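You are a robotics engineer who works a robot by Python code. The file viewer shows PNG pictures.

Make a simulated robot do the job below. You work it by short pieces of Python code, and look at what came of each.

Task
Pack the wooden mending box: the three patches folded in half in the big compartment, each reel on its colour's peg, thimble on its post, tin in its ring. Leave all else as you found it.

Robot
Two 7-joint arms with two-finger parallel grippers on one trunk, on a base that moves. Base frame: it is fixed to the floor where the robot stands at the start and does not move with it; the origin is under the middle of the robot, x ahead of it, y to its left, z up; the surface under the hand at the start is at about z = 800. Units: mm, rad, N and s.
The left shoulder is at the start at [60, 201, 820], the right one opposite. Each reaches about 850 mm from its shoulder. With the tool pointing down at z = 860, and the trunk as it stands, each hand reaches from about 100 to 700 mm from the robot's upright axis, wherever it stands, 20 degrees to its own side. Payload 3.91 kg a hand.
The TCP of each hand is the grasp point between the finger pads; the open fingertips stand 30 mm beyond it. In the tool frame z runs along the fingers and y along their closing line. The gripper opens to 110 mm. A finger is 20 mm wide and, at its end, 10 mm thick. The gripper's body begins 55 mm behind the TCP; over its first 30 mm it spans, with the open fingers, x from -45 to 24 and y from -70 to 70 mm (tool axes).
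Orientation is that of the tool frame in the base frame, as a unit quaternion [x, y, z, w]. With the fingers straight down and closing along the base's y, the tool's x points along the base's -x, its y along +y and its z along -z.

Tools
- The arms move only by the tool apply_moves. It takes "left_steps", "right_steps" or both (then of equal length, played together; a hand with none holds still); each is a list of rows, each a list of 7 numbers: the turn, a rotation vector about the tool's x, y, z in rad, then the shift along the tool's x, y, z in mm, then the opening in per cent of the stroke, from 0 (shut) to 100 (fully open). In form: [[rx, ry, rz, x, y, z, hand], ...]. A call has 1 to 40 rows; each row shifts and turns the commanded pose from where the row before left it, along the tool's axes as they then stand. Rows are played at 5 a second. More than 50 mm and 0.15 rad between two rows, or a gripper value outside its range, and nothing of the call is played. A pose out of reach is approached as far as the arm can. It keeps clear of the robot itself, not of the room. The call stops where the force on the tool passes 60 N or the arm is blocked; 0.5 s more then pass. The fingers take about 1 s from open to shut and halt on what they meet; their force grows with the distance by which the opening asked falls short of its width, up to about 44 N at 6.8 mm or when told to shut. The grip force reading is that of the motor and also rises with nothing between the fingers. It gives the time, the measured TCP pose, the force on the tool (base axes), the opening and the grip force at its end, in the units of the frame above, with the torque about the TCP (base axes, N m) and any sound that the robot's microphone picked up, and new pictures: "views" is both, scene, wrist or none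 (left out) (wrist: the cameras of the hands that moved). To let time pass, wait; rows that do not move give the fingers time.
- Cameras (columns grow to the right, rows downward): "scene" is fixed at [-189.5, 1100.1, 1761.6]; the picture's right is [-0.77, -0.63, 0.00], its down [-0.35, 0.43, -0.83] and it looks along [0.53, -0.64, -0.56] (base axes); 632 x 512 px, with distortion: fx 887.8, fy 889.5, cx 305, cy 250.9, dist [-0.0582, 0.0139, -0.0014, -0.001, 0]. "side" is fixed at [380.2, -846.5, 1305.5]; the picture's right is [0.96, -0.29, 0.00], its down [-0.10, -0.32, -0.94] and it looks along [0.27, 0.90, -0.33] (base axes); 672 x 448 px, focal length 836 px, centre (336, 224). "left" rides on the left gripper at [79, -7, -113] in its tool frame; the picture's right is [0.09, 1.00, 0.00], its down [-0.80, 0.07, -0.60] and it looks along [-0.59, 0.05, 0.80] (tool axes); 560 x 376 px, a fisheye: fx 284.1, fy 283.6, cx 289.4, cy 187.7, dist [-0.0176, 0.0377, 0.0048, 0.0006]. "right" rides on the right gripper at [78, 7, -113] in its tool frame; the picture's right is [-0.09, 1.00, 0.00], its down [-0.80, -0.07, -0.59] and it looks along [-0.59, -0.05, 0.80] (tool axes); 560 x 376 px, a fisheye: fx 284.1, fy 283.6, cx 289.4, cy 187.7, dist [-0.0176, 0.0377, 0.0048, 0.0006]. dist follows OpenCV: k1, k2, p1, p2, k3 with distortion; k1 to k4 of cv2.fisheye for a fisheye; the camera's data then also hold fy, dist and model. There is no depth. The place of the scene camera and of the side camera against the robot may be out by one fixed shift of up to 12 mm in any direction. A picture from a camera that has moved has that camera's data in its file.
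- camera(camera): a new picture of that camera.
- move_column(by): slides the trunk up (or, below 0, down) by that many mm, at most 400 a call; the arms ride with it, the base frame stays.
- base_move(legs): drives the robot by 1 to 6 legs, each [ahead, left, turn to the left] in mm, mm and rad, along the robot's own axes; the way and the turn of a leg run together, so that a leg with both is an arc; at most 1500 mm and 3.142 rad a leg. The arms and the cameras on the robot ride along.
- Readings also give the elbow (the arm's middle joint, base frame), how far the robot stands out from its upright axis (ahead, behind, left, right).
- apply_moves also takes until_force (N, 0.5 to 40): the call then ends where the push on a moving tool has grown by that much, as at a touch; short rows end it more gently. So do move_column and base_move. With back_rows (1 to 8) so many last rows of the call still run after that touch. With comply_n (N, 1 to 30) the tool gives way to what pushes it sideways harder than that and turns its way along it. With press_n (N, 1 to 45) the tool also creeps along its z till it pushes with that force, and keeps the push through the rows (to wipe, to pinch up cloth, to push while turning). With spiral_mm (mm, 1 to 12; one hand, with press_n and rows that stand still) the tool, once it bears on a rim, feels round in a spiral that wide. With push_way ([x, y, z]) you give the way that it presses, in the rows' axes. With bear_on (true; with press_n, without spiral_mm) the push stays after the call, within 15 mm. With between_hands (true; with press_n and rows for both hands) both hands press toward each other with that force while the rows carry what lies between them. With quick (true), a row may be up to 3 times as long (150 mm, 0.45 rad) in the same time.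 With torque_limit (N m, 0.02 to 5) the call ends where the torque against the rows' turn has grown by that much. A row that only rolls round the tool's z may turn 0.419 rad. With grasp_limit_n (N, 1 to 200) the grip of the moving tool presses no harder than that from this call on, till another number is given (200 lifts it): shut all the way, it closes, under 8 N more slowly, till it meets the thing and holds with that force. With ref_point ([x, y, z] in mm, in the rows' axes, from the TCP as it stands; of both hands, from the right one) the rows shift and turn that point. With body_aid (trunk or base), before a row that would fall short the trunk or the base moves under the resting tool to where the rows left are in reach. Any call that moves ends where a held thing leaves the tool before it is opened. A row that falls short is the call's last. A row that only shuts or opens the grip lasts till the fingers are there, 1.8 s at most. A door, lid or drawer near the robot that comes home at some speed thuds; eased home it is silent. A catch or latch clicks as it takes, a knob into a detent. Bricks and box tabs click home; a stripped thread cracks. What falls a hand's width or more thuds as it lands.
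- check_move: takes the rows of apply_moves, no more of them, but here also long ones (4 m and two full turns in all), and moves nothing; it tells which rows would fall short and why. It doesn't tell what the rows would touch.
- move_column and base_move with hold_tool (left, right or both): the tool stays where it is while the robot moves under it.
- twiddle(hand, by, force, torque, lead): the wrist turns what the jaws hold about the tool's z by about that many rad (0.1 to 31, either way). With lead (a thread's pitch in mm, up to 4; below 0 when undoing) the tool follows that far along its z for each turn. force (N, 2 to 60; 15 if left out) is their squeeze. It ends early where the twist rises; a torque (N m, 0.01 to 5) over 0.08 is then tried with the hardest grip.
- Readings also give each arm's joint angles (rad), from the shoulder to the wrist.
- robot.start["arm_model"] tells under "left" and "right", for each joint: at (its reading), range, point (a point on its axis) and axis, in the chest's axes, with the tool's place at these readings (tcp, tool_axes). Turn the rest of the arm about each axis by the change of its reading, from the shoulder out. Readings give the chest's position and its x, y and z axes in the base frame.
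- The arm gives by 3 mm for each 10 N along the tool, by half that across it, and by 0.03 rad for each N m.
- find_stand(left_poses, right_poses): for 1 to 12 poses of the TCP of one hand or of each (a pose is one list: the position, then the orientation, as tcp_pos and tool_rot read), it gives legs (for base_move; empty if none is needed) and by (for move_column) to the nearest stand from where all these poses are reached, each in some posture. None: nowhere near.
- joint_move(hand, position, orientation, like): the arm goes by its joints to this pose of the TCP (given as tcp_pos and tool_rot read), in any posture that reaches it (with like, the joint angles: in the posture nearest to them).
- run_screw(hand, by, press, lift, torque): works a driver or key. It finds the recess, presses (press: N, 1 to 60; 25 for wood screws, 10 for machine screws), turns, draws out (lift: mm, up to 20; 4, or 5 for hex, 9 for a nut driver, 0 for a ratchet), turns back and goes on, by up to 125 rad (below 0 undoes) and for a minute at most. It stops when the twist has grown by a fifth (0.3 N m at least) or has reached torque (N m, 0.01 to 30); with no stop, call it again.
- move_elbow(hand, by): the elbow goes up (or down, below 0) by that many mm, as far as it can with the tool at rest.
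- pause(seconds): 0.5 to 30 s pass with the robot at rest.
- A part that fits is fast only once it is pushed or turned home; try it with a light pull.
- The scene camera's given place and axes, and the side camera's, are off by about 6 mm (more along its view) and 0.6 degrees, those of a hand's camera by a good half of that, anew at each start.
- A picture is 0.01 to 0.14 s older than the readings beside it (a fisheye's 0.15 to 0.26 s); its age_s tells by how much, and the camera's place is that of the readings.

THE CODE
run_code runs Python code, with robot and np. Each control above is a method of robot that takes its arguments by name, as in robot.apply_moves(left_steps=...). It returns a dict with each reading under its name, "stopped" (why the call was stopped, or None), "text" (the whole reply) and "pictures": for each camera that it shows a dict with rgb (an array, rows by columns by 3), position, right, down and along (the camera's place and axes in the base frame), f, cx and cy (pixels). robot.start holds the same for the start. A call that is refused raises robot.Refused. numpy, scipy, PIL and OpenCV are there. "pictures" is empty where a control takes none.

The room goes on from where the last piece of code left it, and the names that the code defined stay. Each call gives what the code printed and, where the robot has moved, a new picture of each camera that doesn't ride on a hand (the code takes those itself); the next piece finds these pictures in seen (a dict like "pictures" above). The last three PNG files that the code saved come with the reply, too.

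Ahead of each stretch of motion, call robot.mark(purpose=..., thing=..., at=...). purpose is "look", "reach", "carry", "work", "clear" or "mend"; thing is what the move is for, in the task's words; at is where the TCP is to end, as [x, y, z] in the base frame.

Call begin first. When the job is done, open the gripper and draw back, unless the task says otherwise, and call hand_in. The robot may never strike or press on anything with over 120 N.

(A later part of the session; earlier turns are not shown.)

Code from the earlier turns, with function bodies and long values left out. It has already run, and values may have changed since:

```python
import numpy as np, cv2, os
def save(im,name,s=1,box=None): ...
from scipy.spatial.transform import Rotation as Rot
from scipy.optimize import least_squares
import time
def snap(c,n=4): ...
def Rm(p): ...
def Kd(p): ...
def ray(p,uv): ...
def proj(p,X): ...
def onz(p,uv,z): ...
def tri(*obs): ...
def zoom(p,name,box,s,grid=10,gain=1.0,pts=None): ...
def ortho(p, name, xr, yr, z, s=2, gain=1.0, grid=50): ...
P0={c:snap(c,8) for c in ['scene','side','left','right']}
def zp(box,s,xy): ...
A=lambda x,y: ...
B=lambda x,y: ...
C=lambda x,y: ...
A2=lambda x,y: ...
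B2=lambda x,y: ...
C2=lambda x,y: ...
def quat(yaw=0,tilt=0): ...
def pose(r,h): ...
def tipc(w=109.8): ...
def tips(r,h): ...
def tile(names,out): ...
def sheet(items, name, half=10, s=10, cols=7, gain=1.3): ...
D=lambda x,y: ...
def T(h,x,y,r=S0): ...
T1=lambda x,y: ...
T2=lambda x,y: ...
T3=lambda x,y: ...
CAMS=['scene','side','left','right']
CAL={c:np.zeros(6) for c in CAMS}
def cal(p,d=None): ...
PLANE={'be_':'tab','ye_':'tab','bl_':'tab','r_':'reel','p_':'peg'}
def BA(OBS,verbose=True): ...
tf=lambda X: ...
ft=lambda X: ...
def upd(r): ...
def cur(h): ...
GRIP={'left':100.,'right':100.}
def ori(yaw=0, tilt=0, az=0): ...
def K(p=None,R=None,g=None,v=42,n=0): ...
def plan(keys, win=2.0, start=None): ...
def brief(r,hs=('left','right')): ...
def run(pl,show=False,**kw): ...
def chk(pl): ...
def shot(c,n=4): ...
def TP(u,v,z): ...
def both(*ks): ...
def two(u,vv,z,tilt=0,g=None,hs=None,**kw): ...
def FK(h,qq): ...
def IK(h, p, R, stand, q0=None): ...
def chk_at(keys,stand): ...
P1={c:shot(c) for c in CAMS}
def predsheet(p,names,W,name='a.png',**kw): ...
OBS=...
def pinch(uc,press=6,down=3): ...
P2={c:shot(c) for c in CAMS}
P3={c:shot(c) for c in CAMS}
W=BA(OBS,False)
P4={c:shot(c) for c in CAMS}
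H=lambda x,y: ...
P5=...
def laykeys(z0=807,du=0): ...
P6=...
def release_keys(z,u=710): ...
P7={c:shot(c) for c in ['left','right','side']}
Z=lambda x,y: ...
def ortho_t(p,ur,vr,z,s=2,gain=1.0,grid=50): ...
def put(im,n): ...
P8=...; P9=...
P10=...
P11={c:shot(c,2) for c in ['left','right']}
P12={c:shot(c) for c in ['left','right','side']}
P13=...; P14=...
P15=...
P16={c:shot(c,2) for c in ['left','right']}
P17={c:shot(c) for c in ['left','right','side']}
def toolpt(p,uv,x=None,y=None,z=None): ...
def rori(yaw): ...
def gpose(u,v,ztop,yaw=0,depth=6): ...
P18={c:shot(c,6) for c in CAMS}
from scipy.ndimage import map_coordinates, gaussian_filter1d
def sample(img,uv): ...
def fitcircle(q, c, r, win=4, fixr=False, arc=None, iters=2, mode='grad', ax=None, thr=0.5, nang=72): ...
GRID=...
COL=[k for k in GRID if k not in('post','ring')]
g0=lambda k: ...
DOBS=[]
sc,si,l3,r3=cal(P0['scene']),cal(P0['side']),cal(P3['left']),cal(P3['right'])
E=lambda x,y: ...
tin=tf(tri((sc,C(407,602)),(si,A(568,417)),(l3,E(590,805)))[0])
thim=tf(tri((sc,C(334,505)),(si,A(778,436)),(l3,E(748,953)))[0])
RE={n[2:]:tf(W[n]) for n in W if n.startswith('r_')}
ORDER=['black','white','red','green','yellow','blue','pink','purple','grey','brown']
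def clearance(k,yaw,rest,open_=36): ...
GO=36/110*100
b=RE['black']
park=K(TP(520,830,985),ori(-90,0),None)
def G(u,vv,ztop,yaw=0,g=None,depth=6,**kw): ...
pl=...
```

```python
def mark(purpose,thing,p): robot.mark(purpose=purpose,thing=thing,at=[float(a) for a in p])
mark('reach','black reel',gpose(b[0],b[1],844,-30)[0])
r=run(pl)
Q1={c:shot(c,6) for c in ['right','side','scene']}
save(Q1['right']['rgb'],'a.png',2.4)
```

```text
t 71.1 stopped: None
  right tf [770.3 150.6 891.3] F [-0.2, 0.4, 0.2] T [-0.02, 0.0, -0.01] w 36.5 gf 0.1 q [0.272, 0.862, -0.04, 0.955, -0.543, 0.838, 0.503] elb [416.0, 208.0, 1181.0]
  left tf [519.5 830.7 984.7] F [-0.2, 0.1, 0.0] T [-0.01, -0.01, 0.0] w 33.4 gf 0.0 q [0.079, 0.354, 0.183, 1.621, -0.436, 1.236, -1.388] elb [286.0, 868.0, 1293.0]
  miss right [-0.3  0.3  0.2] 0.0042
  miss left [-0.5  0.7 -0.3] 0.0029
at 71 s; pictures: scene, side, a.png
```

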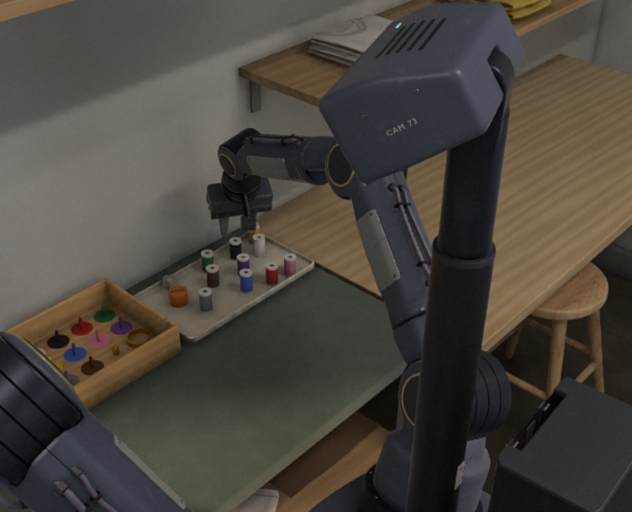

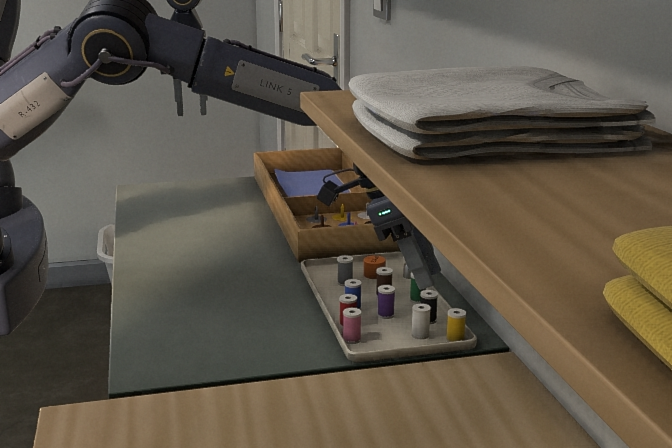

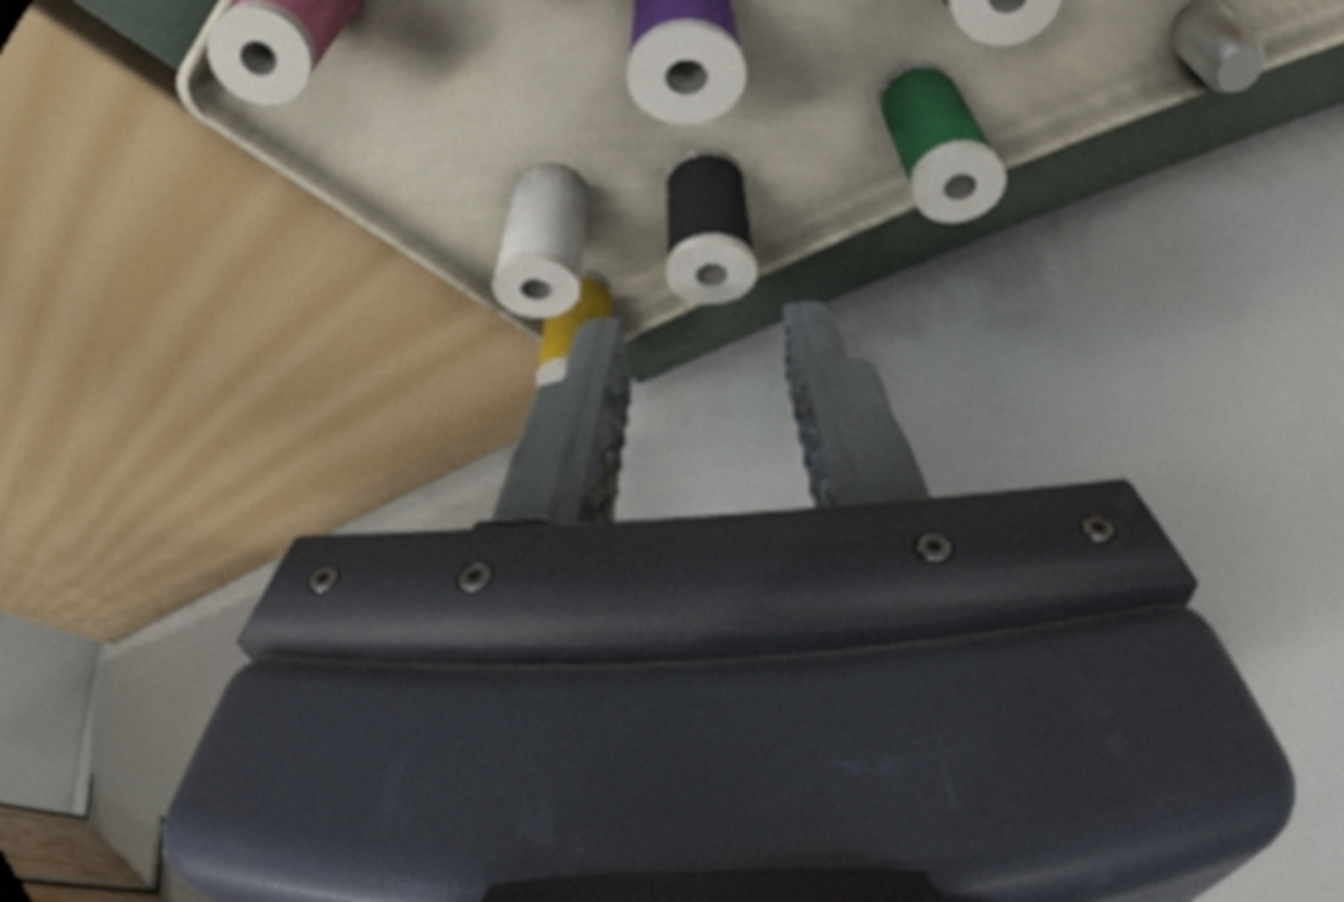

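```python
for Pp in (P0,P1,P2,P3): 
    for p in Pp.values(): p['stand']='A'
for Pp in (P4,P5,P6,P7,P8,P9,P10,P11,P12,P13,P14,P15,P16,P17):
    for p in Pp.values(): p['stand']='B'
for p in P18.values(): p['stand']='C'
def hole(q,c,win=2.5):
    return fitcircle(q,c,3.8,win=win,iters=3,mode='dark',nang=36)
HOBS=[]
for nm,p in [('Q1',Q1['right']),('3r',P3['right'])]:
    q=cal(p)
    for k in RE:
        uv=proj(q,W['r_'+k])
        if not(5<uv[0]<555 and 5<uv[1]<210): continue
        f=hole(q,W['r_'+k],3.2)
        if f and f['frac']>.7 and abs(f['r']-3.8)<.7:
            print(nm,k,(tf(f['c'])-RE[k]).round(2).tolist(),round(f['r'],2),round(f['frac'],2),round(f['rms'],2)); HOBS.append((p,'r_'+k,f['uv'],.35))
from scipy.sparse import lil_matrix
PLANE['d_']='floor'
def BA2(OBS,verbose=False):
    names=sorted({o[1] for o in OBS if isinstance(o[1],str)})
    X0=[W[n] if n in W else onz(cal([o for o in OBS if isinstance(o[1],str) and o[1]==n][0][0]),[o for o in OBS if isinstance(o[1],str) and o[1]==n][0][2],808) for n in names]
    pl=sorted(set(PLANE.values())); groups={}
    for j,o in enumerate(OBS): groups.setdefault(id(o[0]),[]).append(j)
    groups=list(groups.values()); hp=[g for g in groups if OBS[g[0]][0]['cam'] in('left','right')]
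    a0=27; a1=a0+len(pl); a2=a1+9; a3=a2+6*len(hp); a4=a3+4
    x0=np.r_[np.concatenate([CAL[c] for c in CAMS]),[30,0,0],[820.]*len(pl),np.zeros(9+6*len(hp)),[715,432,0,48],np.ravel(X0)]
    ix={n:i for i,n in enumerate(names)}; sig=np.array([o[3] for o in OBS])[:,None]; UV=np.array([o[2] for o in OBS])
    def stand(x,s,X,inv=False):
        if s is None: return X
        t=x[a1+3*'ABC'.index(s):][:3]*(-1 if inv else 1); c=np.array([100,500,0.])
        return X+[t[0],t[1],0]+np.cross([0,0,t[2]/1000],X-c)
    def f(x,det=False):
        X=x[a4:].reshape(-1,3); E=np.zeros((len(OBS),2))
        for g in groups:
            p=OBS[g[0]][0]; i=CAMS.index(p['cam']); q=cal(p,x[6*i:6*i+6]); Wp=[]
            for j in g:
                o=OBS[j][1]
                if isinstance(o,str):
                    Y=X[ix[o]]
                    if i>=2:
                        d=x[a2+6*hp.index(g):][:6]; Y=stand(x,p.get('stand'),Y,True); Y=Y-d[:3]-np.cross(d[3:]/1000,Y-p['tool'][0])
                else:
                    Y=o[1][0]+o[1][1].apply([o[2]+np.sign(o[2])*x[26],o[3]+np.sign(o[3])*x[25],x[24]])
                    if i<2: Y=stand(x,'A',Y)
                Wp.append(Y)
            E[g]=np.atleast_2d(proj(q,Wp))-UV[g]
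        if det: return E
        r=[(E/sig).ravel()]
        for i,c in enumerate(CAMS): r.append(x[6*i:6*i+6]/(np.array([7,7,12,8,8,8]) if i<2 else np.array([2.5,2.5,5,5,5,5])))
        r.append([(x[24]-29.5)/1.,x[25]/.5,x[26]/.5])
        r.append([(X[ix[n],2]-x[a0+pl.index(v)])/.2 for n in names for k,v in PLANE.items() if n.startswith(k)])
        r.append((x[a0:a1]-820)/1000); r.append(x[a1:a2]/np.tile([2.5,2.5,1.5],3)); r.append(x[a2:a3]/np.tile([.5,.5,.5,1,1,1],len(hp)))
        gr=x[a3:a4]; cs,sn=np.cos(gr[2]/1000),np.sin(gr[2]/1000)
        for n in names:
            if n[:2] in('d_','p_'):
                i,j=GRID[n[2:]]; r.append((tf(X[ix[n]])[:2]-gr[:2]-gr[3]*np.array([cs*i-sn*j,sn*i+cs*j]))/.15)
        return np.concatenate(r)
    s=least_squares(f,x0,loss='soft_l1',f_scale=2,max_nfev=12); x=s.x
    sd=np.sqrt(np.diag(np.linalg.pinv(s.jac.T@s.jac)))
    for i,c in enumerate(CAMS): CAL[c]=x[6*i:6*i+6].copy(); print(c,CAL[c],sd[6*i:6*i+6])
    print('tip',x[24:27],dict(zip(pl,x[a0:a1].round(1).tolist())),sd[a0:a1],'stands',x[a1:a2],'grid',x[a3:a4].round(2).tolist(),sd[a3:a4],'cost',round(s.cost,1),len(OBS))
    for o,e in zip(OBS,f(x,True)):
        if np.linalg.norm(e)>2.5*o[3]: print('  res',o[0]['cam'],o[1] if isinstance(o[1],str) else o[1][2:],e)
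    print('pic offsets',[x[a2+6*i:][:3].round(1).tolist() for i in range(len(hp))])
    return {n:x[a4+3*i:a4+3*i+3] for n,i in ix.items()},x[a3:a4],dict(zip(pl,x[a0:a1]))
t0=time.time()
ALL=OBS+[o for o in DOBS if o[0] not in ()]+HOBS
W,GR,ZZ=BA2(ALL); print(time.time()-t0)
for n in W:
    if n[:2] in('r_','d_'): print(n,tf(W[n]))
```

```text
Q1 black [2.17, 1.84, 0.0] 3.88 1.0 0.08
Q1 green [2.3, 1.11, 0.0] 3.87 1.0 0.05
Q1 pink [3.38, 2.06, 0.0] 3.83 1.0 0.04
Q1 purple [2.74, 1.51, 0.0] 3.9 1.0 0.04
Q1 white [2.2, 2.65, 0.0] 3.7 1.0 0.07
3r black [0.83, 1.09, 0.0] 3.3 1.0 0.11
3r blue [0.88, 0.8, 0.0] 3.32 1.0 0.17
3r brown [0.94, 0.56, 0.0] 3.41 0.89 0.21
3r pink [1.15, 0.96, 0.0] 3.51 1.0 0.09
3r purple [0.86, 0.77, 0.0] 3.16 1.0 0.13
3r red [1.16, 1.09, 0.0] 3.37 1.0 0.1
3r white [0.77, 1.26, 0.0] 3.25 1.0 0.1
3r yellow [0.43, 1.28, 0.0] 3.37 1.0 0.14
scene [-1.5  1.5 -5.4  0.7  9.4 -2.4] [2.9 2.8 2.5 1.8 1.8 1.4]
side [-4.9  4.   4.8 -3.8 -0.8  3.2] [2.1 1.5 2.4 1.1 1.5 1.5]
left [ 2.7 -1.2  8.1 -5.  -5.  -0.5] [0.4 0.7 0.9 1.9 1.9 1.4]
right [-2.3  3.8  1.2  3.7 -2.2  5.2] [0.4 0.7 0.9 1.8 1.5 1.4]
tip [30.   1.  -0.3] {'floor': 808.4, 'peg': 831.0, 'reel': 840.3, 'tab': 802.8} [1.1 1.1 1.4 1. ] stands [ 0.1  0.2 -0.  -0.4 -1.5 -1.  -0.7 -0.9 -0.6] grid [715.24, 431.28, 0.36, 48.01] [0.7 0.6 2.8 0.1] cost 470.8 174
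  res scene ye_nr [ 1.1 -0.7]
pic offsets [[0.1, -0.4, 0.4], [0.6, -0.1, -0.1], [0.0, 0.3, -0.1], [-0.2, 0.4, -0.4], [0.1, 0.1, -0.1], [-1.0, 0.7, 0.3], [-0.3, -0.3, 0.1], [-0.1, -0.1, -0.1], [-0.3, -0.4, -0.2], [-0.2, -0.0, -0.1], [0.4, -0.1, 0.4], [0.1, -0.1, 0.1], [0.3, 0.3, -0.2], [-2.0, -1.1, -0.1], [-0.7, -0.2, -0.6]]
11.608323812484741
d_black [810.5 527.  808.9]
d_blue [762.7 526.9 808.9]
d_brown [715.  526.9 809. ]
d_green [810.6 431.3 808.9]
d_grey [715.  574.4 808.8]
d_pink [762.7 479.2 808.9]
d_purple [762.7 431.3 808.8]
d_red [810.5 479.2 808.9]
d_white [810.3 574.4 808.8]
d_yellow [762.7 574.3 808.9]
r_black [778.6 146.5 842.6]
r_blue [689.3 204.5 843.2]
r_brown [743.3 236.7 842.8]
r_green [786.  211.4 842.7]
r_grey [699.6 293.4 842.6]
r_pink [665.6 115.1 842.6]
r_purple [728.  174.7 842.9]
r_red [670.5 157.5 842.8]
r_white [754.8 107.7 842.5]
r_yellow [793.7  84.1 842.4]
at 71 s; pictures: none, as the robot has not moved
```

```python
_ls=least_squares
class _S: pass
def gn(f,x0,**kw):
    x=np.array(x0,float)
    for it in range(5):
        r=f(x); J=np.stack([(f(x+1e-3*e)-r)/1e-3 for e in np.eye(len(x))],1)
        w=np.ones_like(r) if it<2 else (1+(r/2)**2)**-.25
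        x=x-np.linalg.lstsq(J*w[:,None],r*w,rcond=None)[0]
    s=_S(); s.x=x; s.jac=J; s.cost=.5*np.sum(f(x)**2); return s
def runBA(obs):
    global least_squares
    least_squares=gn
    try: return BA2(obs)
    finally: least_squares=_ls
W,GR,ZZ=runBA(ALL)
for n in W:
    if n[:2] in('r_','d_'): print(n,tf(W[n]))
```

```text
scene [ 1.6 -1.  -5.3 -0.6  6.7 -3.3] [2.7 2.5 2.2 1.6 1.7 1.2]
side [-2.1  2.9  3.8 -4.6 -1.7  1.3] [1.8 1.3 2.1 0.9 1.3 1.2]
left [ 2.1 -0.8  9.  -1.9 -1.2 -2. ] [0.4 0.6 0.8 1.7 1.7 1.2]
right [-2.4  4.1  2.   4.1 -1.8  3.4] [0.3 0.6 0.8 1.6 1.4 1.2]
tip [30.   0.7 -0.3] {'floor': 808.1, 'peg': 831.3, 'reel': 843.1, 'tab': 800.8} [1.  1.  0.9 1. ] stands [ 1.8 -0.7  0.3 -0.2 -2.1 -0.5 -0.5 -1.9 -0.3] grid [716.53, 431.33, 4.42, 47.72] [0.5 0.4 2.1 0.1] cost 42.8 174
pic offsets [[-0.1, -0.6, 0.2], [0.4, 0.1, -0.2], [0.3, 1.0, -0.4], [0.2, 0.3, -0.2], [0.1, -0.0, -0.1], [-0.2, 0.2, 0.0], [-0.0, -0.1, 0.1], [-0.0, 0.0, -0.0], [-0.2, -0.3, -0.1], [-0.1, 0.1, -0.0], [0.4, 0.0, 0.4], [0.0, 0.1, 0.0], [0.5, 0.4, -0.2], [-0.2, -0.3, 0.4], [-0.3, -0.2, -0.1]]
d_black [811.5 527.2 808.1]
d_blue [763.8 527.  808.1]
d_brown [716.1 526.7 808.1]
d_green [812.  431.7 808.1]
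d_grey [715.9 574.5 808.1]
d_pink [764.1 479.3 808.1]
d_purple [764.3 431.5 808.1]
d_red [811.7 479.5 808. ]
d_white [811.3 574.9 808. ]
d_yellow [763.6 574.7 808.1]
r_black [780.8 146.9 843.1]
r_blue [691.4 204.9 843.2]
r_brown [745.4 237.1 843.1]
r_green [788.  211.8 843.1]
r_grey [701.5 293.6 843.1]
r_pink [667.7 115.3 843.1]
r_purple [730.2 175.  843.2]
r_red [672.7 157.8 843.2]
r_white [757.  108.1 843.1]
r_yellow [796.2  84.6 843.1]
at 71 s; pictures: none, as the robot has not moved
```

```python
ZR=ZZ['reel']; ZF=ZZ['floor']
RE={n[2:]:tf(W[n]) for n in W if n.startswith('r_')}
def pegpos(k):
    i,j=GRID[k]; cs,sn=np.cos(GR[2]/1000),np.sin(GR[2]/1000); return GR[:2]+GR[3]*np.array([cs*i-sn*j,sn*i+cs*j])
def see_reel(p,k):
    f=hole(cal(p),TP(RE[k][0],RE[k][1],ZR),3.0); c=tf(f['c'])
    print('reel',k,c,'d',(c-RE[k])[:2].round(2).tolist(),'r',round(f['r'],2),'frac',round(f['frac'],2),'rms',round(f['rms'],2)); return c,f
def grasp(c,yaw,ztop=None,depth=6,force=15):
    ztop=ZR if ztop is None else ztop
    pl=plan({'right':[G(c[0],c[1],ztop+18,yaw,depth=depth,v=16),G(c[0],c[1],ztop,yaw,depth=depth,v=16)]},win=1.5)
    pl['right'][0].append([0,0,0,0,0,0,0])
    return run(pl,grasp_limit_n=force)
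c,f=see_reel(Q1['right'],'black')
r=grasp(c,-30)
Q2={c_:shot(c_,6) for c_ in ['right','side']}
zoom(Q2['right'],'a.png',(200,60,390,230),6,gain=1.3)
```

```text
reel black [780.5 147.5 843.1] d [-0.25, 0.63] r 3.91 frac 1.0 rms 0.07
t 74.1 stopped: None
  right tf [774.1 151.1 855.6] F [0.0, 0.3, 0.1] T [-0.02, 0.01, -0.01] w 22.0 gf 13.2 q [0.288, 0.92, -0.051, 0.955, -0.541, 0.777, 0.515] elb [427.0, 206.0, 1164.0]
  miss right [ 0.9 -0.6  0.3] 0.0043
at 74 s; pictures: scene, side, a.png
```

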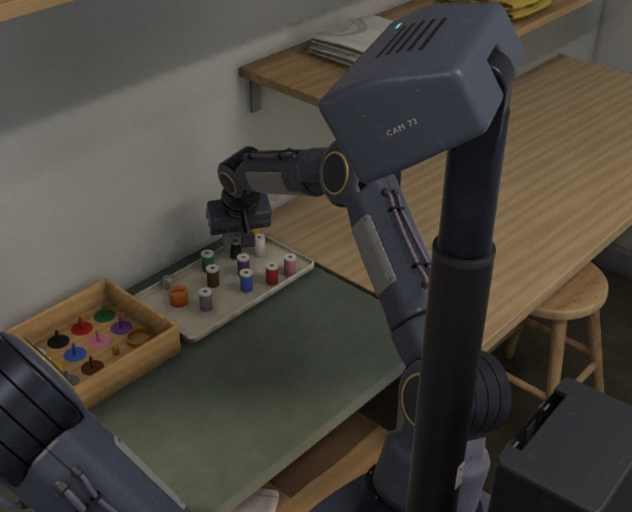

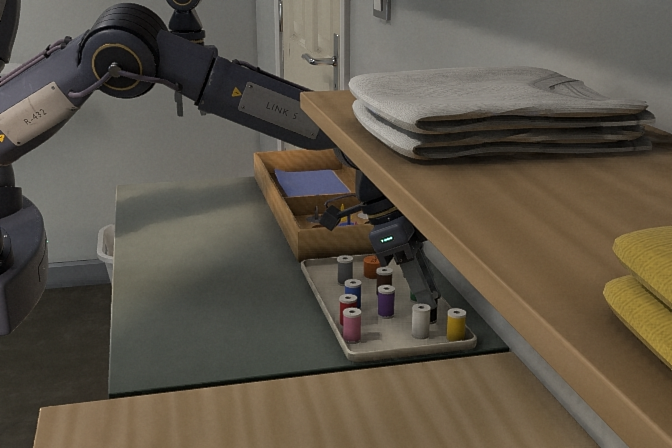

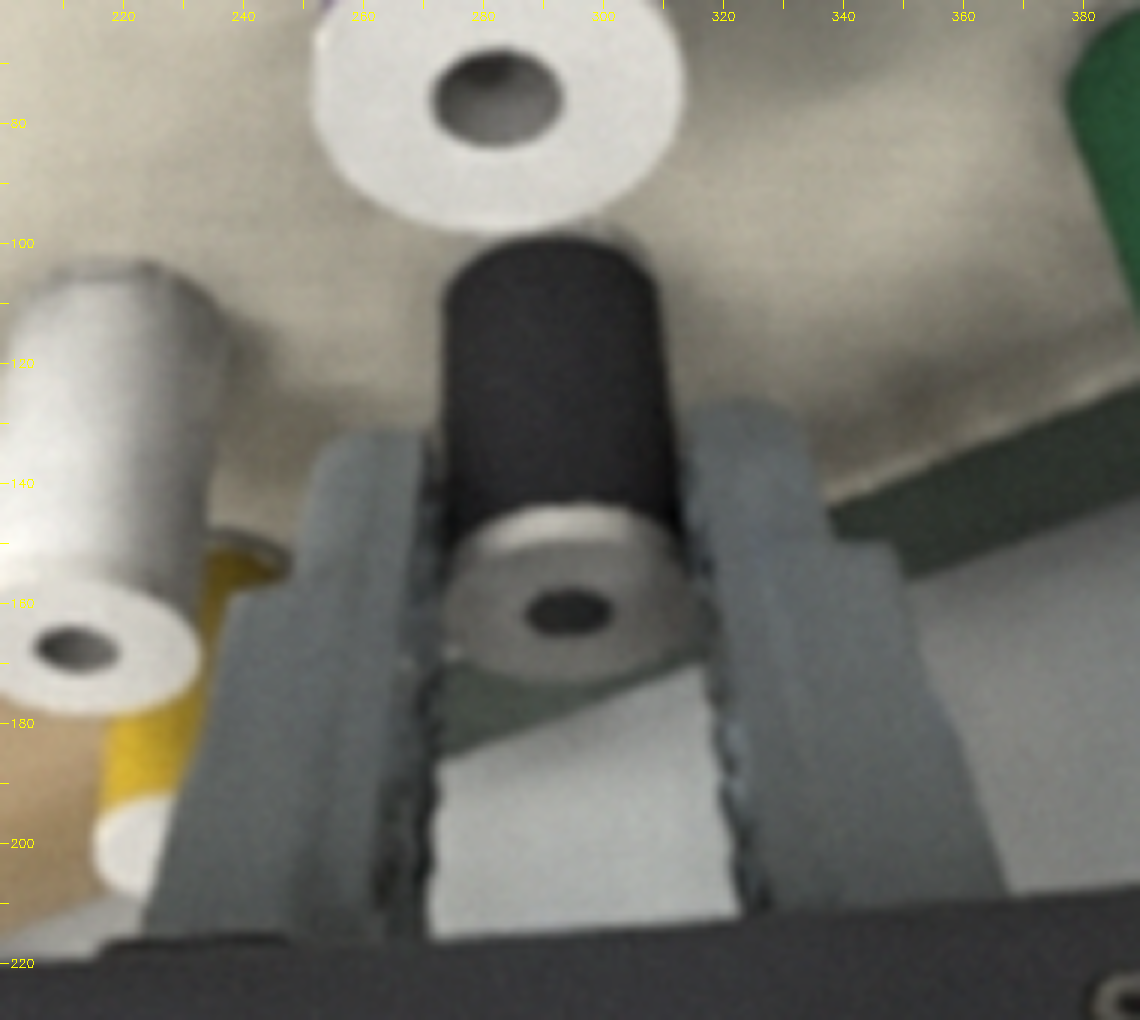

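```python
HOLD={}
def inhand(p,guess,ztop=None):
    ztop=ZR if ztop is None else ztop
    q=cal(p); f=hole(q,TP(guess[0],guess[1],ztop),2.5); P,R=p['tool']
    T=R.inv().apply(f['c']-P); HOLD.update(T=T,a=R.inv().apply([0,0,1.]),pic=p,uv=f['uv'])
    print('in hand',T.round(2).tolist(),'world',tf(f['c']),'r',round(f['r'],2),round(f['frac'],2),'uv',f['uv'].round(2).tolist())
    return f
f=inhand(Q2['right'],c)
q=cal(Q2['right'])
for k in('white','purple'):
    _,ff=see_reel(Q2['right'],k); HOBS.append((Q2['right'],'r_'+k,ff['uv'],.35))
fb=fitcircle(q,TP(c[0],c[1],806),10.8,win=2.5,arc=[(90,210)],fixr=True); print('bottom',tf(fb['c']),fb['frac'],fb['rms'])
ft_=fitcircle(q,TP(RE['purple'][0],RE['purple'][1],ZR),11.5,win=2,arc=[(-110,50)]); print('flange',tf(ft_['c']),ft_['r'])
def HK(u,vv,ztop,yaw=0,g=None,**kw):
    R=rori(yaw); 
    return K(TP(u,vv,ztop)-R.apply(HOLD['T']),R,g,**kw)
def carry(c,yaw,k,zh=878,pyaw=0):
    t=pegpos(k); d=t-c[:2]; e=d/np.linalg.norm(d)
    a=c[:2]+e*25; b=t-e*22
    return plan({'right':[HK(c[0],c[1],ZR+42,yaw,v=26),HK(a[0],a[1],911,yaw+(pyaw-yaw)*.08,v=36),HK(b[0],b[1],909,pyaw,v=46),HK(t[0],t[1],897,pyaw,v=26),HK(t[0],t[1],zh,pyaw,v=16)]},win=2)
pl=carry(c,-30,'black'); cc=chk(pl)
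if 'every row' in cc['text']:
    mark('carry','black reel',HK(*pegpos('black'),848)['p'])
    r=run(pl)
    Q3={c_:shot(c_,6) for c_ in ['right','side']}
    zoom(Q3['right'],'a.png',(180,20,400,200),6,gain=1.5)
```

```text
in hand [-3.03, -0.09, 15.16] world [782.  146.5 843.1] r 3.8 1.0 uv [294.35, 161.78]
reel white [758.6 108.4 843.1] d [1.64, 0.36] r 3.8 frac 1.0 rms 0.11
reel purple [732.2 174.9 843.1] d [2.0, -0.12] r 3.99 frac 1.0 rms 0.04
bottom [781.9 146.6 806. ] 0.92 0.14417730029073905
flange [732.3 174.8 843.1] 11.364839764973485
14 rows: every row is in reach
t 78.1 stopped: None
  right tf [800.4 527.7 889.7] F [-0.4, 0.3, 0.1] T [-0.03, -0.01, -0.02] w 22.0 gf 12.8 q [-0.237, 1.129, 0.04, 0.824, -0.623, 0.918, 0.553] elb [466.0, 366.0, 1160.0]
  miss right [-2.   0.5 -0.8] 0.0039
at 78 s; pictures: scene, side, a.png
```

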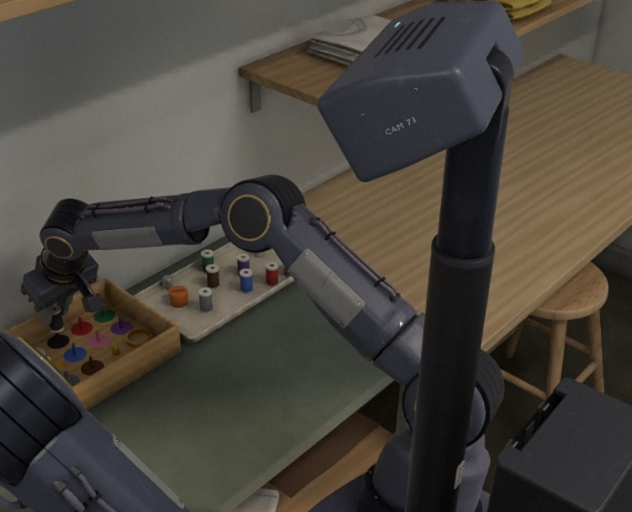

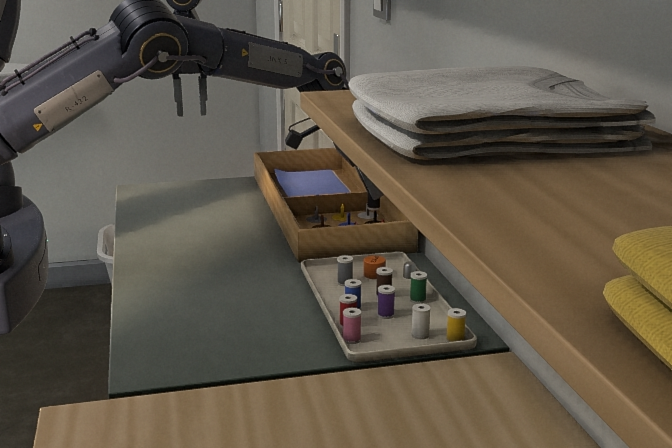

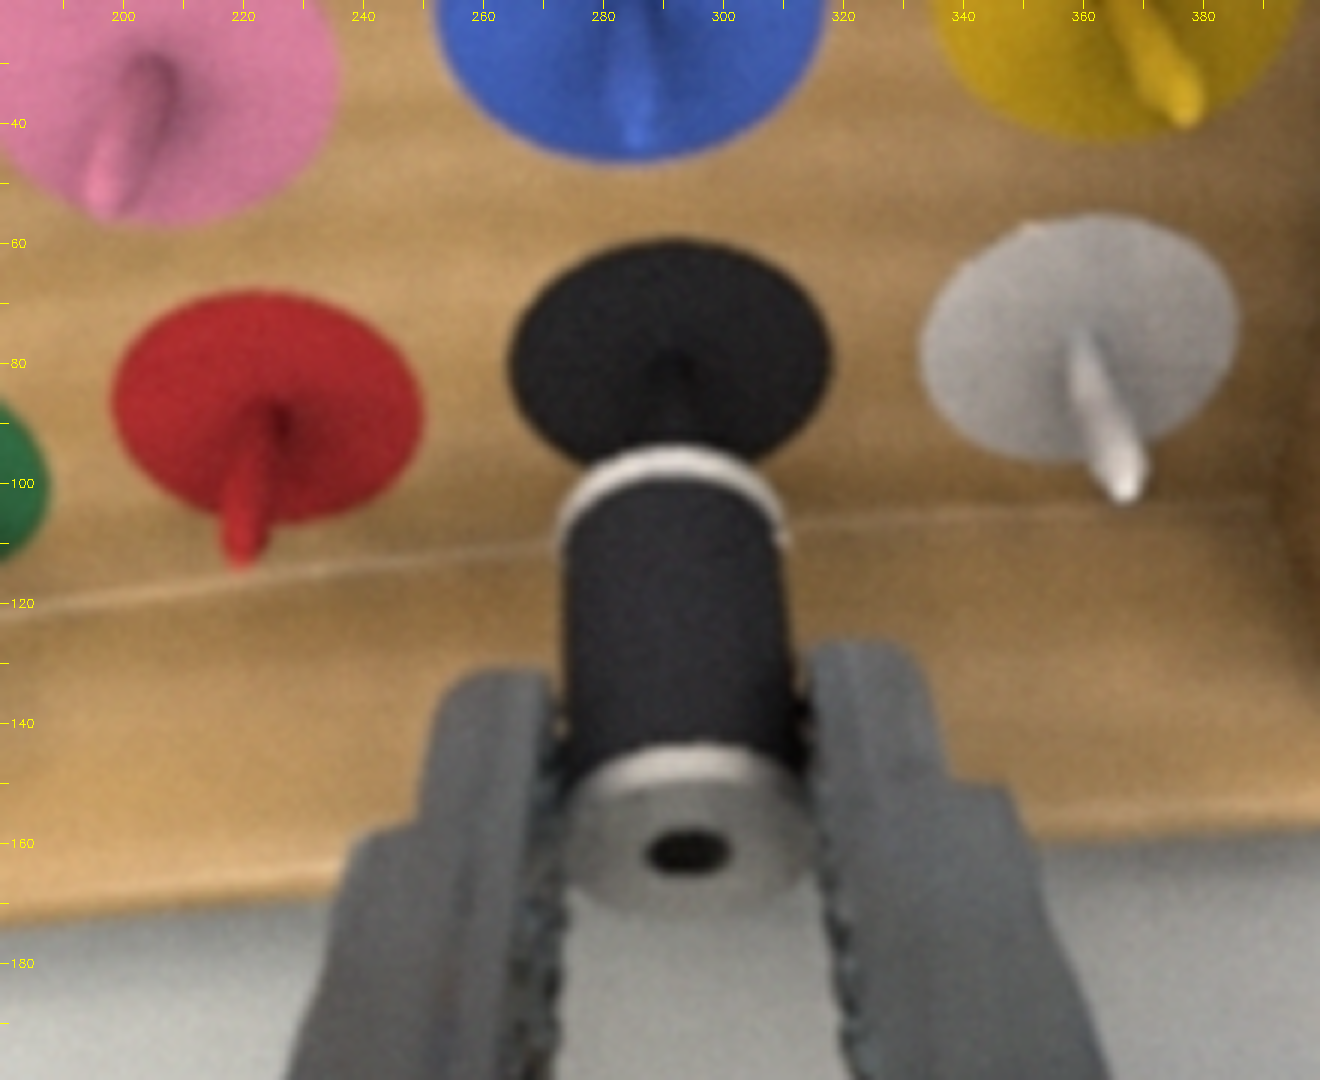

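```python
def edges(q,c,r,win=2.5,arc=None,mode='grad',step=5):
    th=np.radians(np.arange(0,360,step) if arc is None else np.concatenate([np.arange(a,b+1,step) for a,b in arc]))
    D=ft(np.c_[np.cos(th),np.sin(th),0*th]); rs=np.arange(-win,win+.01,.05)+r
    X=c+rs[None,:,None]*D[:,None,:]; uv=proj(q,X.reshape(-1,3)).reshape(len(th),len(rs),2)
    ok=((uv>1)&(uv<[558,374])).all((1,2))
    g=gaussian_filter1d(sample(q['rgb'],uv),5,axis=1,order=1,mode='nearest')
    g=np.linalg.norm(g,axis=2) if mode=='grad' else -g.sum(2) if mode=='bright' else g.sum(2)
    j=g.argmax(1); ok&=(j>2)&(j<len(rs)-3)
    return uv[np.arange(len(th)),j][ok]
RD=dict(grey=18.8,yellow=18.68,white=19.0,brown=18.63,blue=18.63,black=18.4,pink=18.95,red=18.48,purple=18.65,green=18.6)
def gridfit(p,keys=None,show=None):
    q=cal(p); t=np.zeros(6); keys=keys or COL
    for win in (4,2.2,1.2):
        q2=dict(q); Rr=Rot.from_rotvec(t[3:]/1000); q2['position']=q['position']-t[:3]
        for n in('right','down','along'): q2[n]=Rr.apply(q[n])
        E={k:edges(q2,TP(*pegpos(k),ZF),RD[k],win) for k in keys}; E={k:e for k,e in E.items() if len(e)>8}
        Dn={k:ray(q,e) for k,e in E.items()}
        def f(x):
            o=q['position']-x[:3]; out=[]
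            for k,d in Dn.items():
                d=Rot.from_rotvec(x[3:]/1000).apply(d); X=o+d*((ZF-o[2])/d[:,2])[:,None]
                out.append((np.linalg.norm(X-TP(*pegpos(k),ZF),axis=1)-RD[k])/.25)
            return np.concatenate(out+[x[3:]/1.2,x[:3]/2])
        s=least_squares(f,t,loss='cauchy'); t=s.x
    res=f(t)[:-6]*.25
    if show: zoom(p,show,(100,0,480,200),3.5,gain=1.4,pts=np.concatenate(list(E.values())))
    q2=dict(q); Rr=Rot.from_rotvec(t[3:]/1000); q2['position']=q['position']-t[:3]
    for n in('right','down','along'): q2[n]=Rr.apply(q[n])
    print('grid seen at',tf(t[:3]).round(2).tolist(),'rot',tf(t[3:]).round(1).tolist(),'inl',int((abs(res)<.4).sum()),'of',len(res),list(E))
    return q2
q3=gridfit(Q3['right'],show='a.png')
P_,R_=Q3['right']['tool']; q=cal(Q3['right'])
top=P_+R_.apply(HOLD['T']); print('top by told pose',tf(top))
for dz in (-1,0,1):
    zt=top[2]+dz-(q['position'][2]-q3['position'][2])
    f=hole(q3,[top[0],top[1],zt]); print('top',tf(f['c']).round(2).tolist(),round(f['r'],2),f['uv'])
    for hh in (39,40,41):
        fb=fitcircle(q3,f['c']-[0,0,hh],11.4,win=1.8,arc=[(110,250)],mode='bright',fixr=True); print('   bottom',hh,tf(fb['c']).round(2).tolist(),round(fb['r'],2),round(fb['rms'],2))
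print(pegpos('black'))
```

```text
grid seen at [1.47, 0.75, 0.04] rot [-3.9, -3.4, -0.6] inl 478 of 535 ['yellow', 'white', 'blue', 'black', 'pink', 'red', 'purple', 'green']
top by told pose [809.5 527.6 877.2]
top [810.82, 526.19, 876.2] 3.72 [294.4 161.8]
   bottom 39 [808.71, 526.16, 837.2] 11.4 0.12
   bottom 40 [809.61, 526.17, 836.2] 11.4 0.12
   bottom 41 [810.53, 526.12, 835.2] 11.4 0.12
top [809.32, 526.24, 877.2] 3.67 [294.4 161.8]
   bottom 39 [807.82, 526.21, 838.2] 11.4 0.13
   bottom 40 [808.72, 526.16, 837.2] 11.4 0.13
   bottom 41 [809.61, 526.17, 836.2] 11.4 0.12
top [807.83, 526.27, 878.2] 3.63 [294.3 161.8]
   bottom 39 [806.92, 526.24, 839.2] 11.4 0.15
   bottom 40 [807.81, 526.21, 838.2] 11.4 0.13
   bottom 41 [808.71, 526.17, 837.2] 11.4 0.13
[811.5 527.2]
at 78 s; pictures: a.png
```

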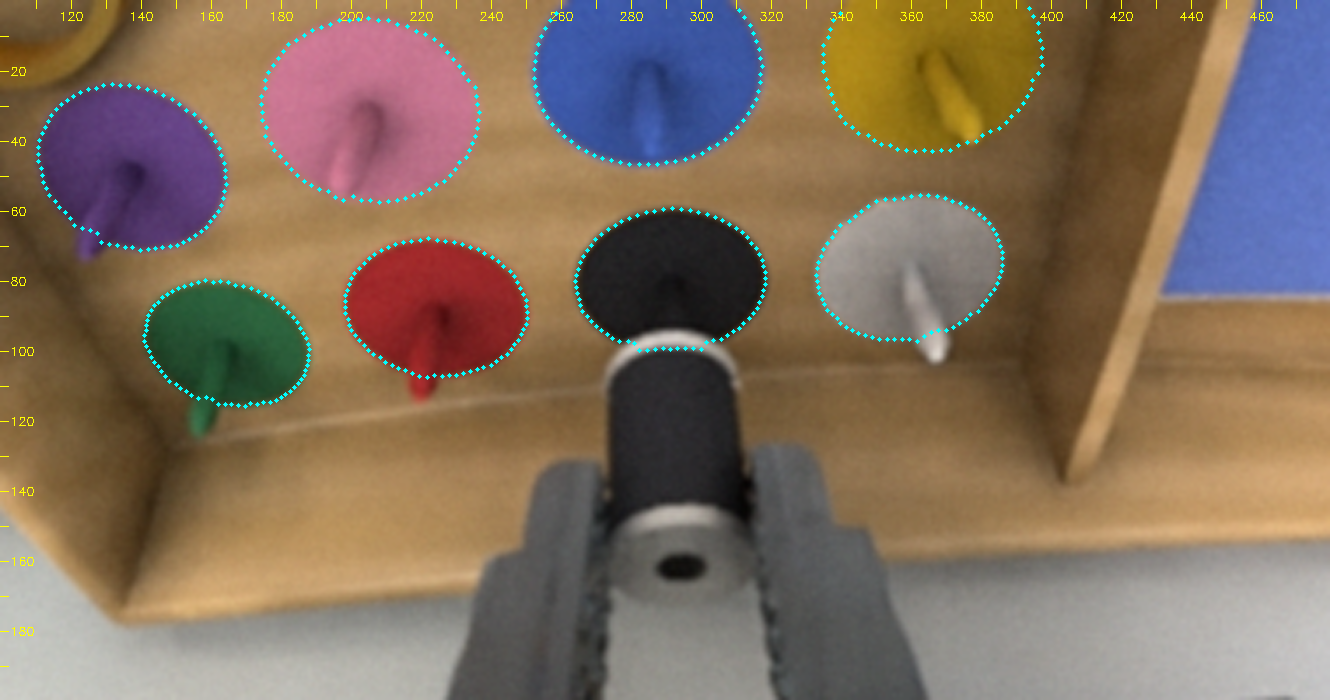

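```python
def shift_rows(ds,g=None,h='right'):
    R=cur(h)[1]; g=GRIP[h] if g is None else g
    return [[0,0,0,*map(float,R.inv().apply(ft(d))),g] for d in ds]
def insert(du,dv,dz,force=4):
    n=int(np.ceil((dz-3)/4.6)); ds=[[du*.6,dv*.6,-1],[du*.4,dv*.4,-2]]+[[0,0,-(dz-3)/n]]*n
    p0=cur('right')[0]
    r=upd(robot.apply_moves(right_steps=shift_rows(ds),until_force=force)); brief(r,['right']); print('  went',tf(cur('right')[0]-p0)); return r
mark('work','black reel',HK(*pegpos('black'),849)['p'])
r=insert(2.2,1.0,877.2-849.6)
Q4={c_:shot(c_,6) for c_ in ['right','side']}
zoom(Q4['right'],'a.png',(180,40,400,220),6,gain=1.5)
q4=gridfit(Q4['right'])
P_,R_=Q4['right']['tool']; top=P_+R_.apply(HOLD['T']); zt=top[2]-(cal(Q4['right'])['position'][2]-q4['position'][2])
f=hole(q4,[top[0],top[1],zt]); print('top',tf(f['c']).round(2).tolist(),round(f['r'],2),f['uv'])
fb=fitcircle(q4,f['c']-[0,0,40.5],11.4,win=1.8,arc=[(110,250)],mode='bright',fixr=True); print('   bottom',tf(fb['c']).round(2).tolist(),round(fb['r'],2),round(fb['rms'],2))
```

```text
t 80.2 stopped: None
  right tf [803.3 528.5 862.4] F [0.1, 0.3, 0.1] T [-0.02, 0.04, -0.01] w 22.0 gf 12.7 q [-0.227, 1.173, 0.028, 0.822, -0.628, 0.871, 0.565] elb [472.0, 369.0, 1146.0]
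  went [  3.    0.8 -27.3]
grid seen at [1.87, 0.92, -0.37] rot [-4.5, -1.2, -1.1] inl 509 of 576 ['yellow', 'white', 'blue', 'black', 'pink', 'red', 'purple', 'green']
top [811.19, 526.91, 850.31] 3.64 [294.3 161.8]
   bottom [811.26, 526.82, 809.81] 11.4 0.13
at 80 s; pictures: scene, side, a.png
```

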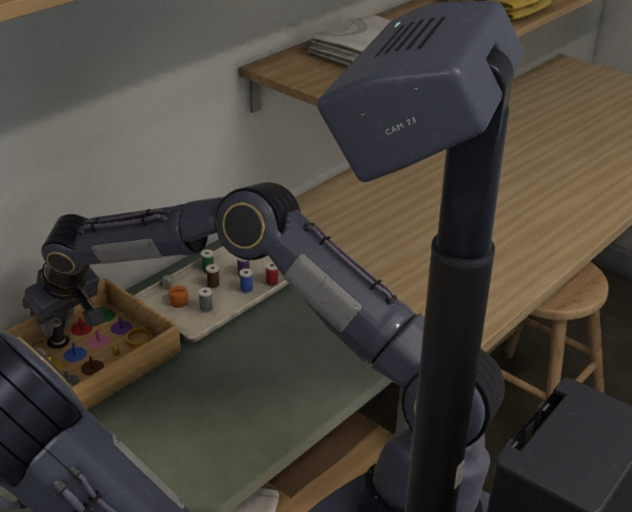

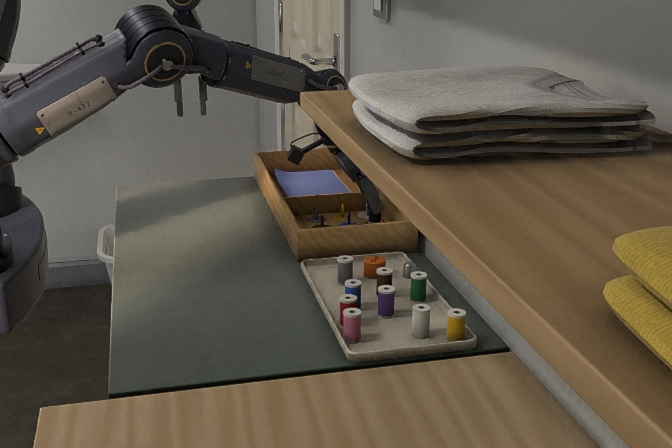

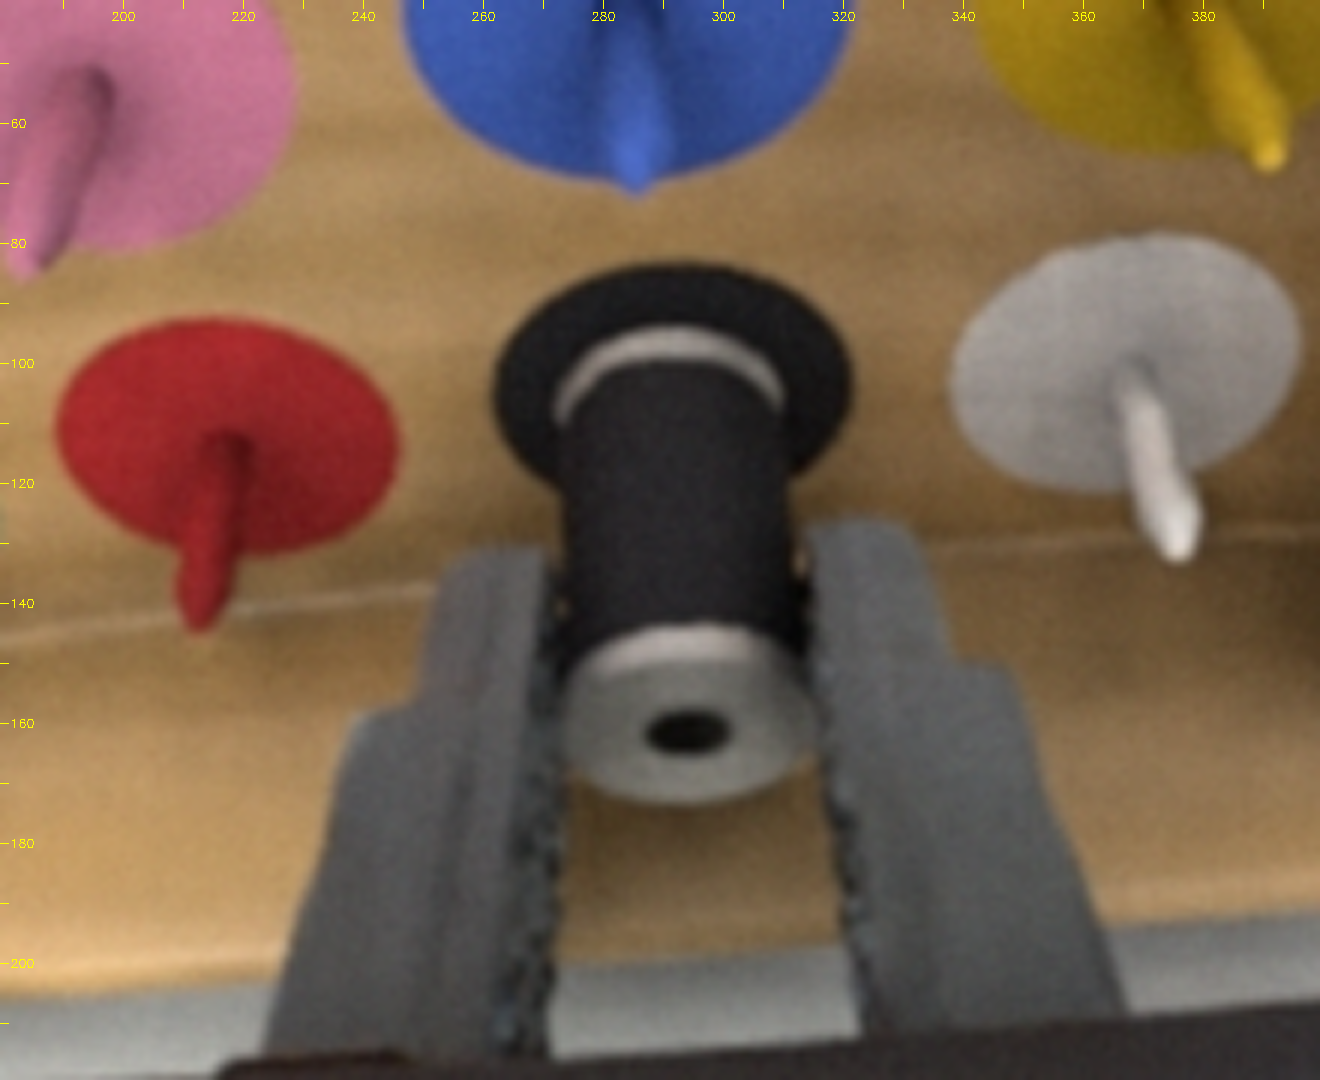

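```python
CMD={'p':cur('right')[0]+ft([.26,0,.1]),'R':cur('right')[1]}
def play(rows,quiet=False,**kw):
    r=upd(robot.apply_moves(right_steps=rows,**kw)); GRIP['right']=rows[-1][6]
    p,R=CMD['p'],CMD['R']
    for a in rows: p=p+R.apply(a[3:6]); R=R*Rot.from_rotvec(a[:3])
    pm,Rm_=cur('right'); e=tf(pm-p); er=(R.inv()*Rm_).as_rotvec()
    if r['stopped'] or np.linalg.norm(e)>3: p,R=pm,Rm_
    else: p=p+.2*(pm-p); R=R*Rot.from_rotvec(.25*er)
    CMD.update(p=p,R=R)
    print('t',r['time'],'stop',r['stopped'],'tcp',tf(pm),'err',e,round(np.linalg.norm(er),4),'F',r['right_force'],'w',r['right_gripper_width'],'gf',r['right_grip_force'],'elb',tf(r['right_elbow']), [l for l in r['text'].split('\n') if 'sound' in l.lower() or 'short' in l.lower()])
    return r
def rplan(keys,win=2,g0=None): return plan({'right':keys},win,{'right':(CMD['p'],CMD['R'],GRIP['right'] if g0 is None else g0)})['right'][0]
def ok(rows):
    t=robot.check_move(right_steps=rows)['text']
    if 'every row' not in t: raise RuntimeError(t)
    return rows
def leave_and_reach(name,nxt,c,yaw,ztop=None,go=GO,rel=25.,depth=6,zt=903,up=35):
    ztop=ZR if ztop is None else ztop
    p0,R0=CMD['p'],CMD['R']; t0=tf(p0+R0.apply([0,0,20])); d=c[:2]-t0[:2]; e=d/np.linalg.norm(d); b=c[:2]-e*35
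    rows=ok([[0,0,0,0,0,0,rel]]+rplan([K(p0+[0,0,32],R0,rel,v=22),K(p0+ft([*(e*28),zt-6-t0[2]]),R0,rel,v=36),G(b[0],b[1],zt-3,yaw*.9,go,v=46),G(c[0],c[1],ztop+up,yaw,go,depth=depth,v=28)],g0=rel))
    # split: letting go and rising is 'clear', the rest is the reach
    mark('clear',name,p0+[0,0,50]); play(rows[:1])
    mark('reach',nxt,gpose(c[0],c[1],ztop,yaw,depth)[0]); return play(rows[1:])
r=leave_and_reach('black reel','white reel',RE['white']+[.8,0,0],-30)
Q5={c_:shot(c_,4) for c_ in ['right','scene']}
c,f=see_reel(Q5['right'],'white')
save(Q5['right']['rgb'],'a.png',2); zoom(Q5['scene'],'b.png',(0,270,200,420),5,gain=1.4)
```

```text
t 80.7 stop None tcp [803.7 528.4 862.5] err [ 0.2 -0.2  0. ] 0.002 F [0.2, 0.5, 0.2] w 27.4 gf 0.1 elb [ 447.2  399.9 1146. ] []
t 84.5 stop None tcp [751.  112.6 888.7] err [ 0.6  0.3 -1.6] 0.0053 F [-0.2, 0.2, 0.3] w 34.2 gf 0.0 elb [ 386.5  213.4 1185. ] []
reel white [757.7 110.2 843.1] d [0.72, 2.13] r 3.85 frac 1.0 rms 0.08
at 85 s; pictures: scene, side, a.png, b.png
```

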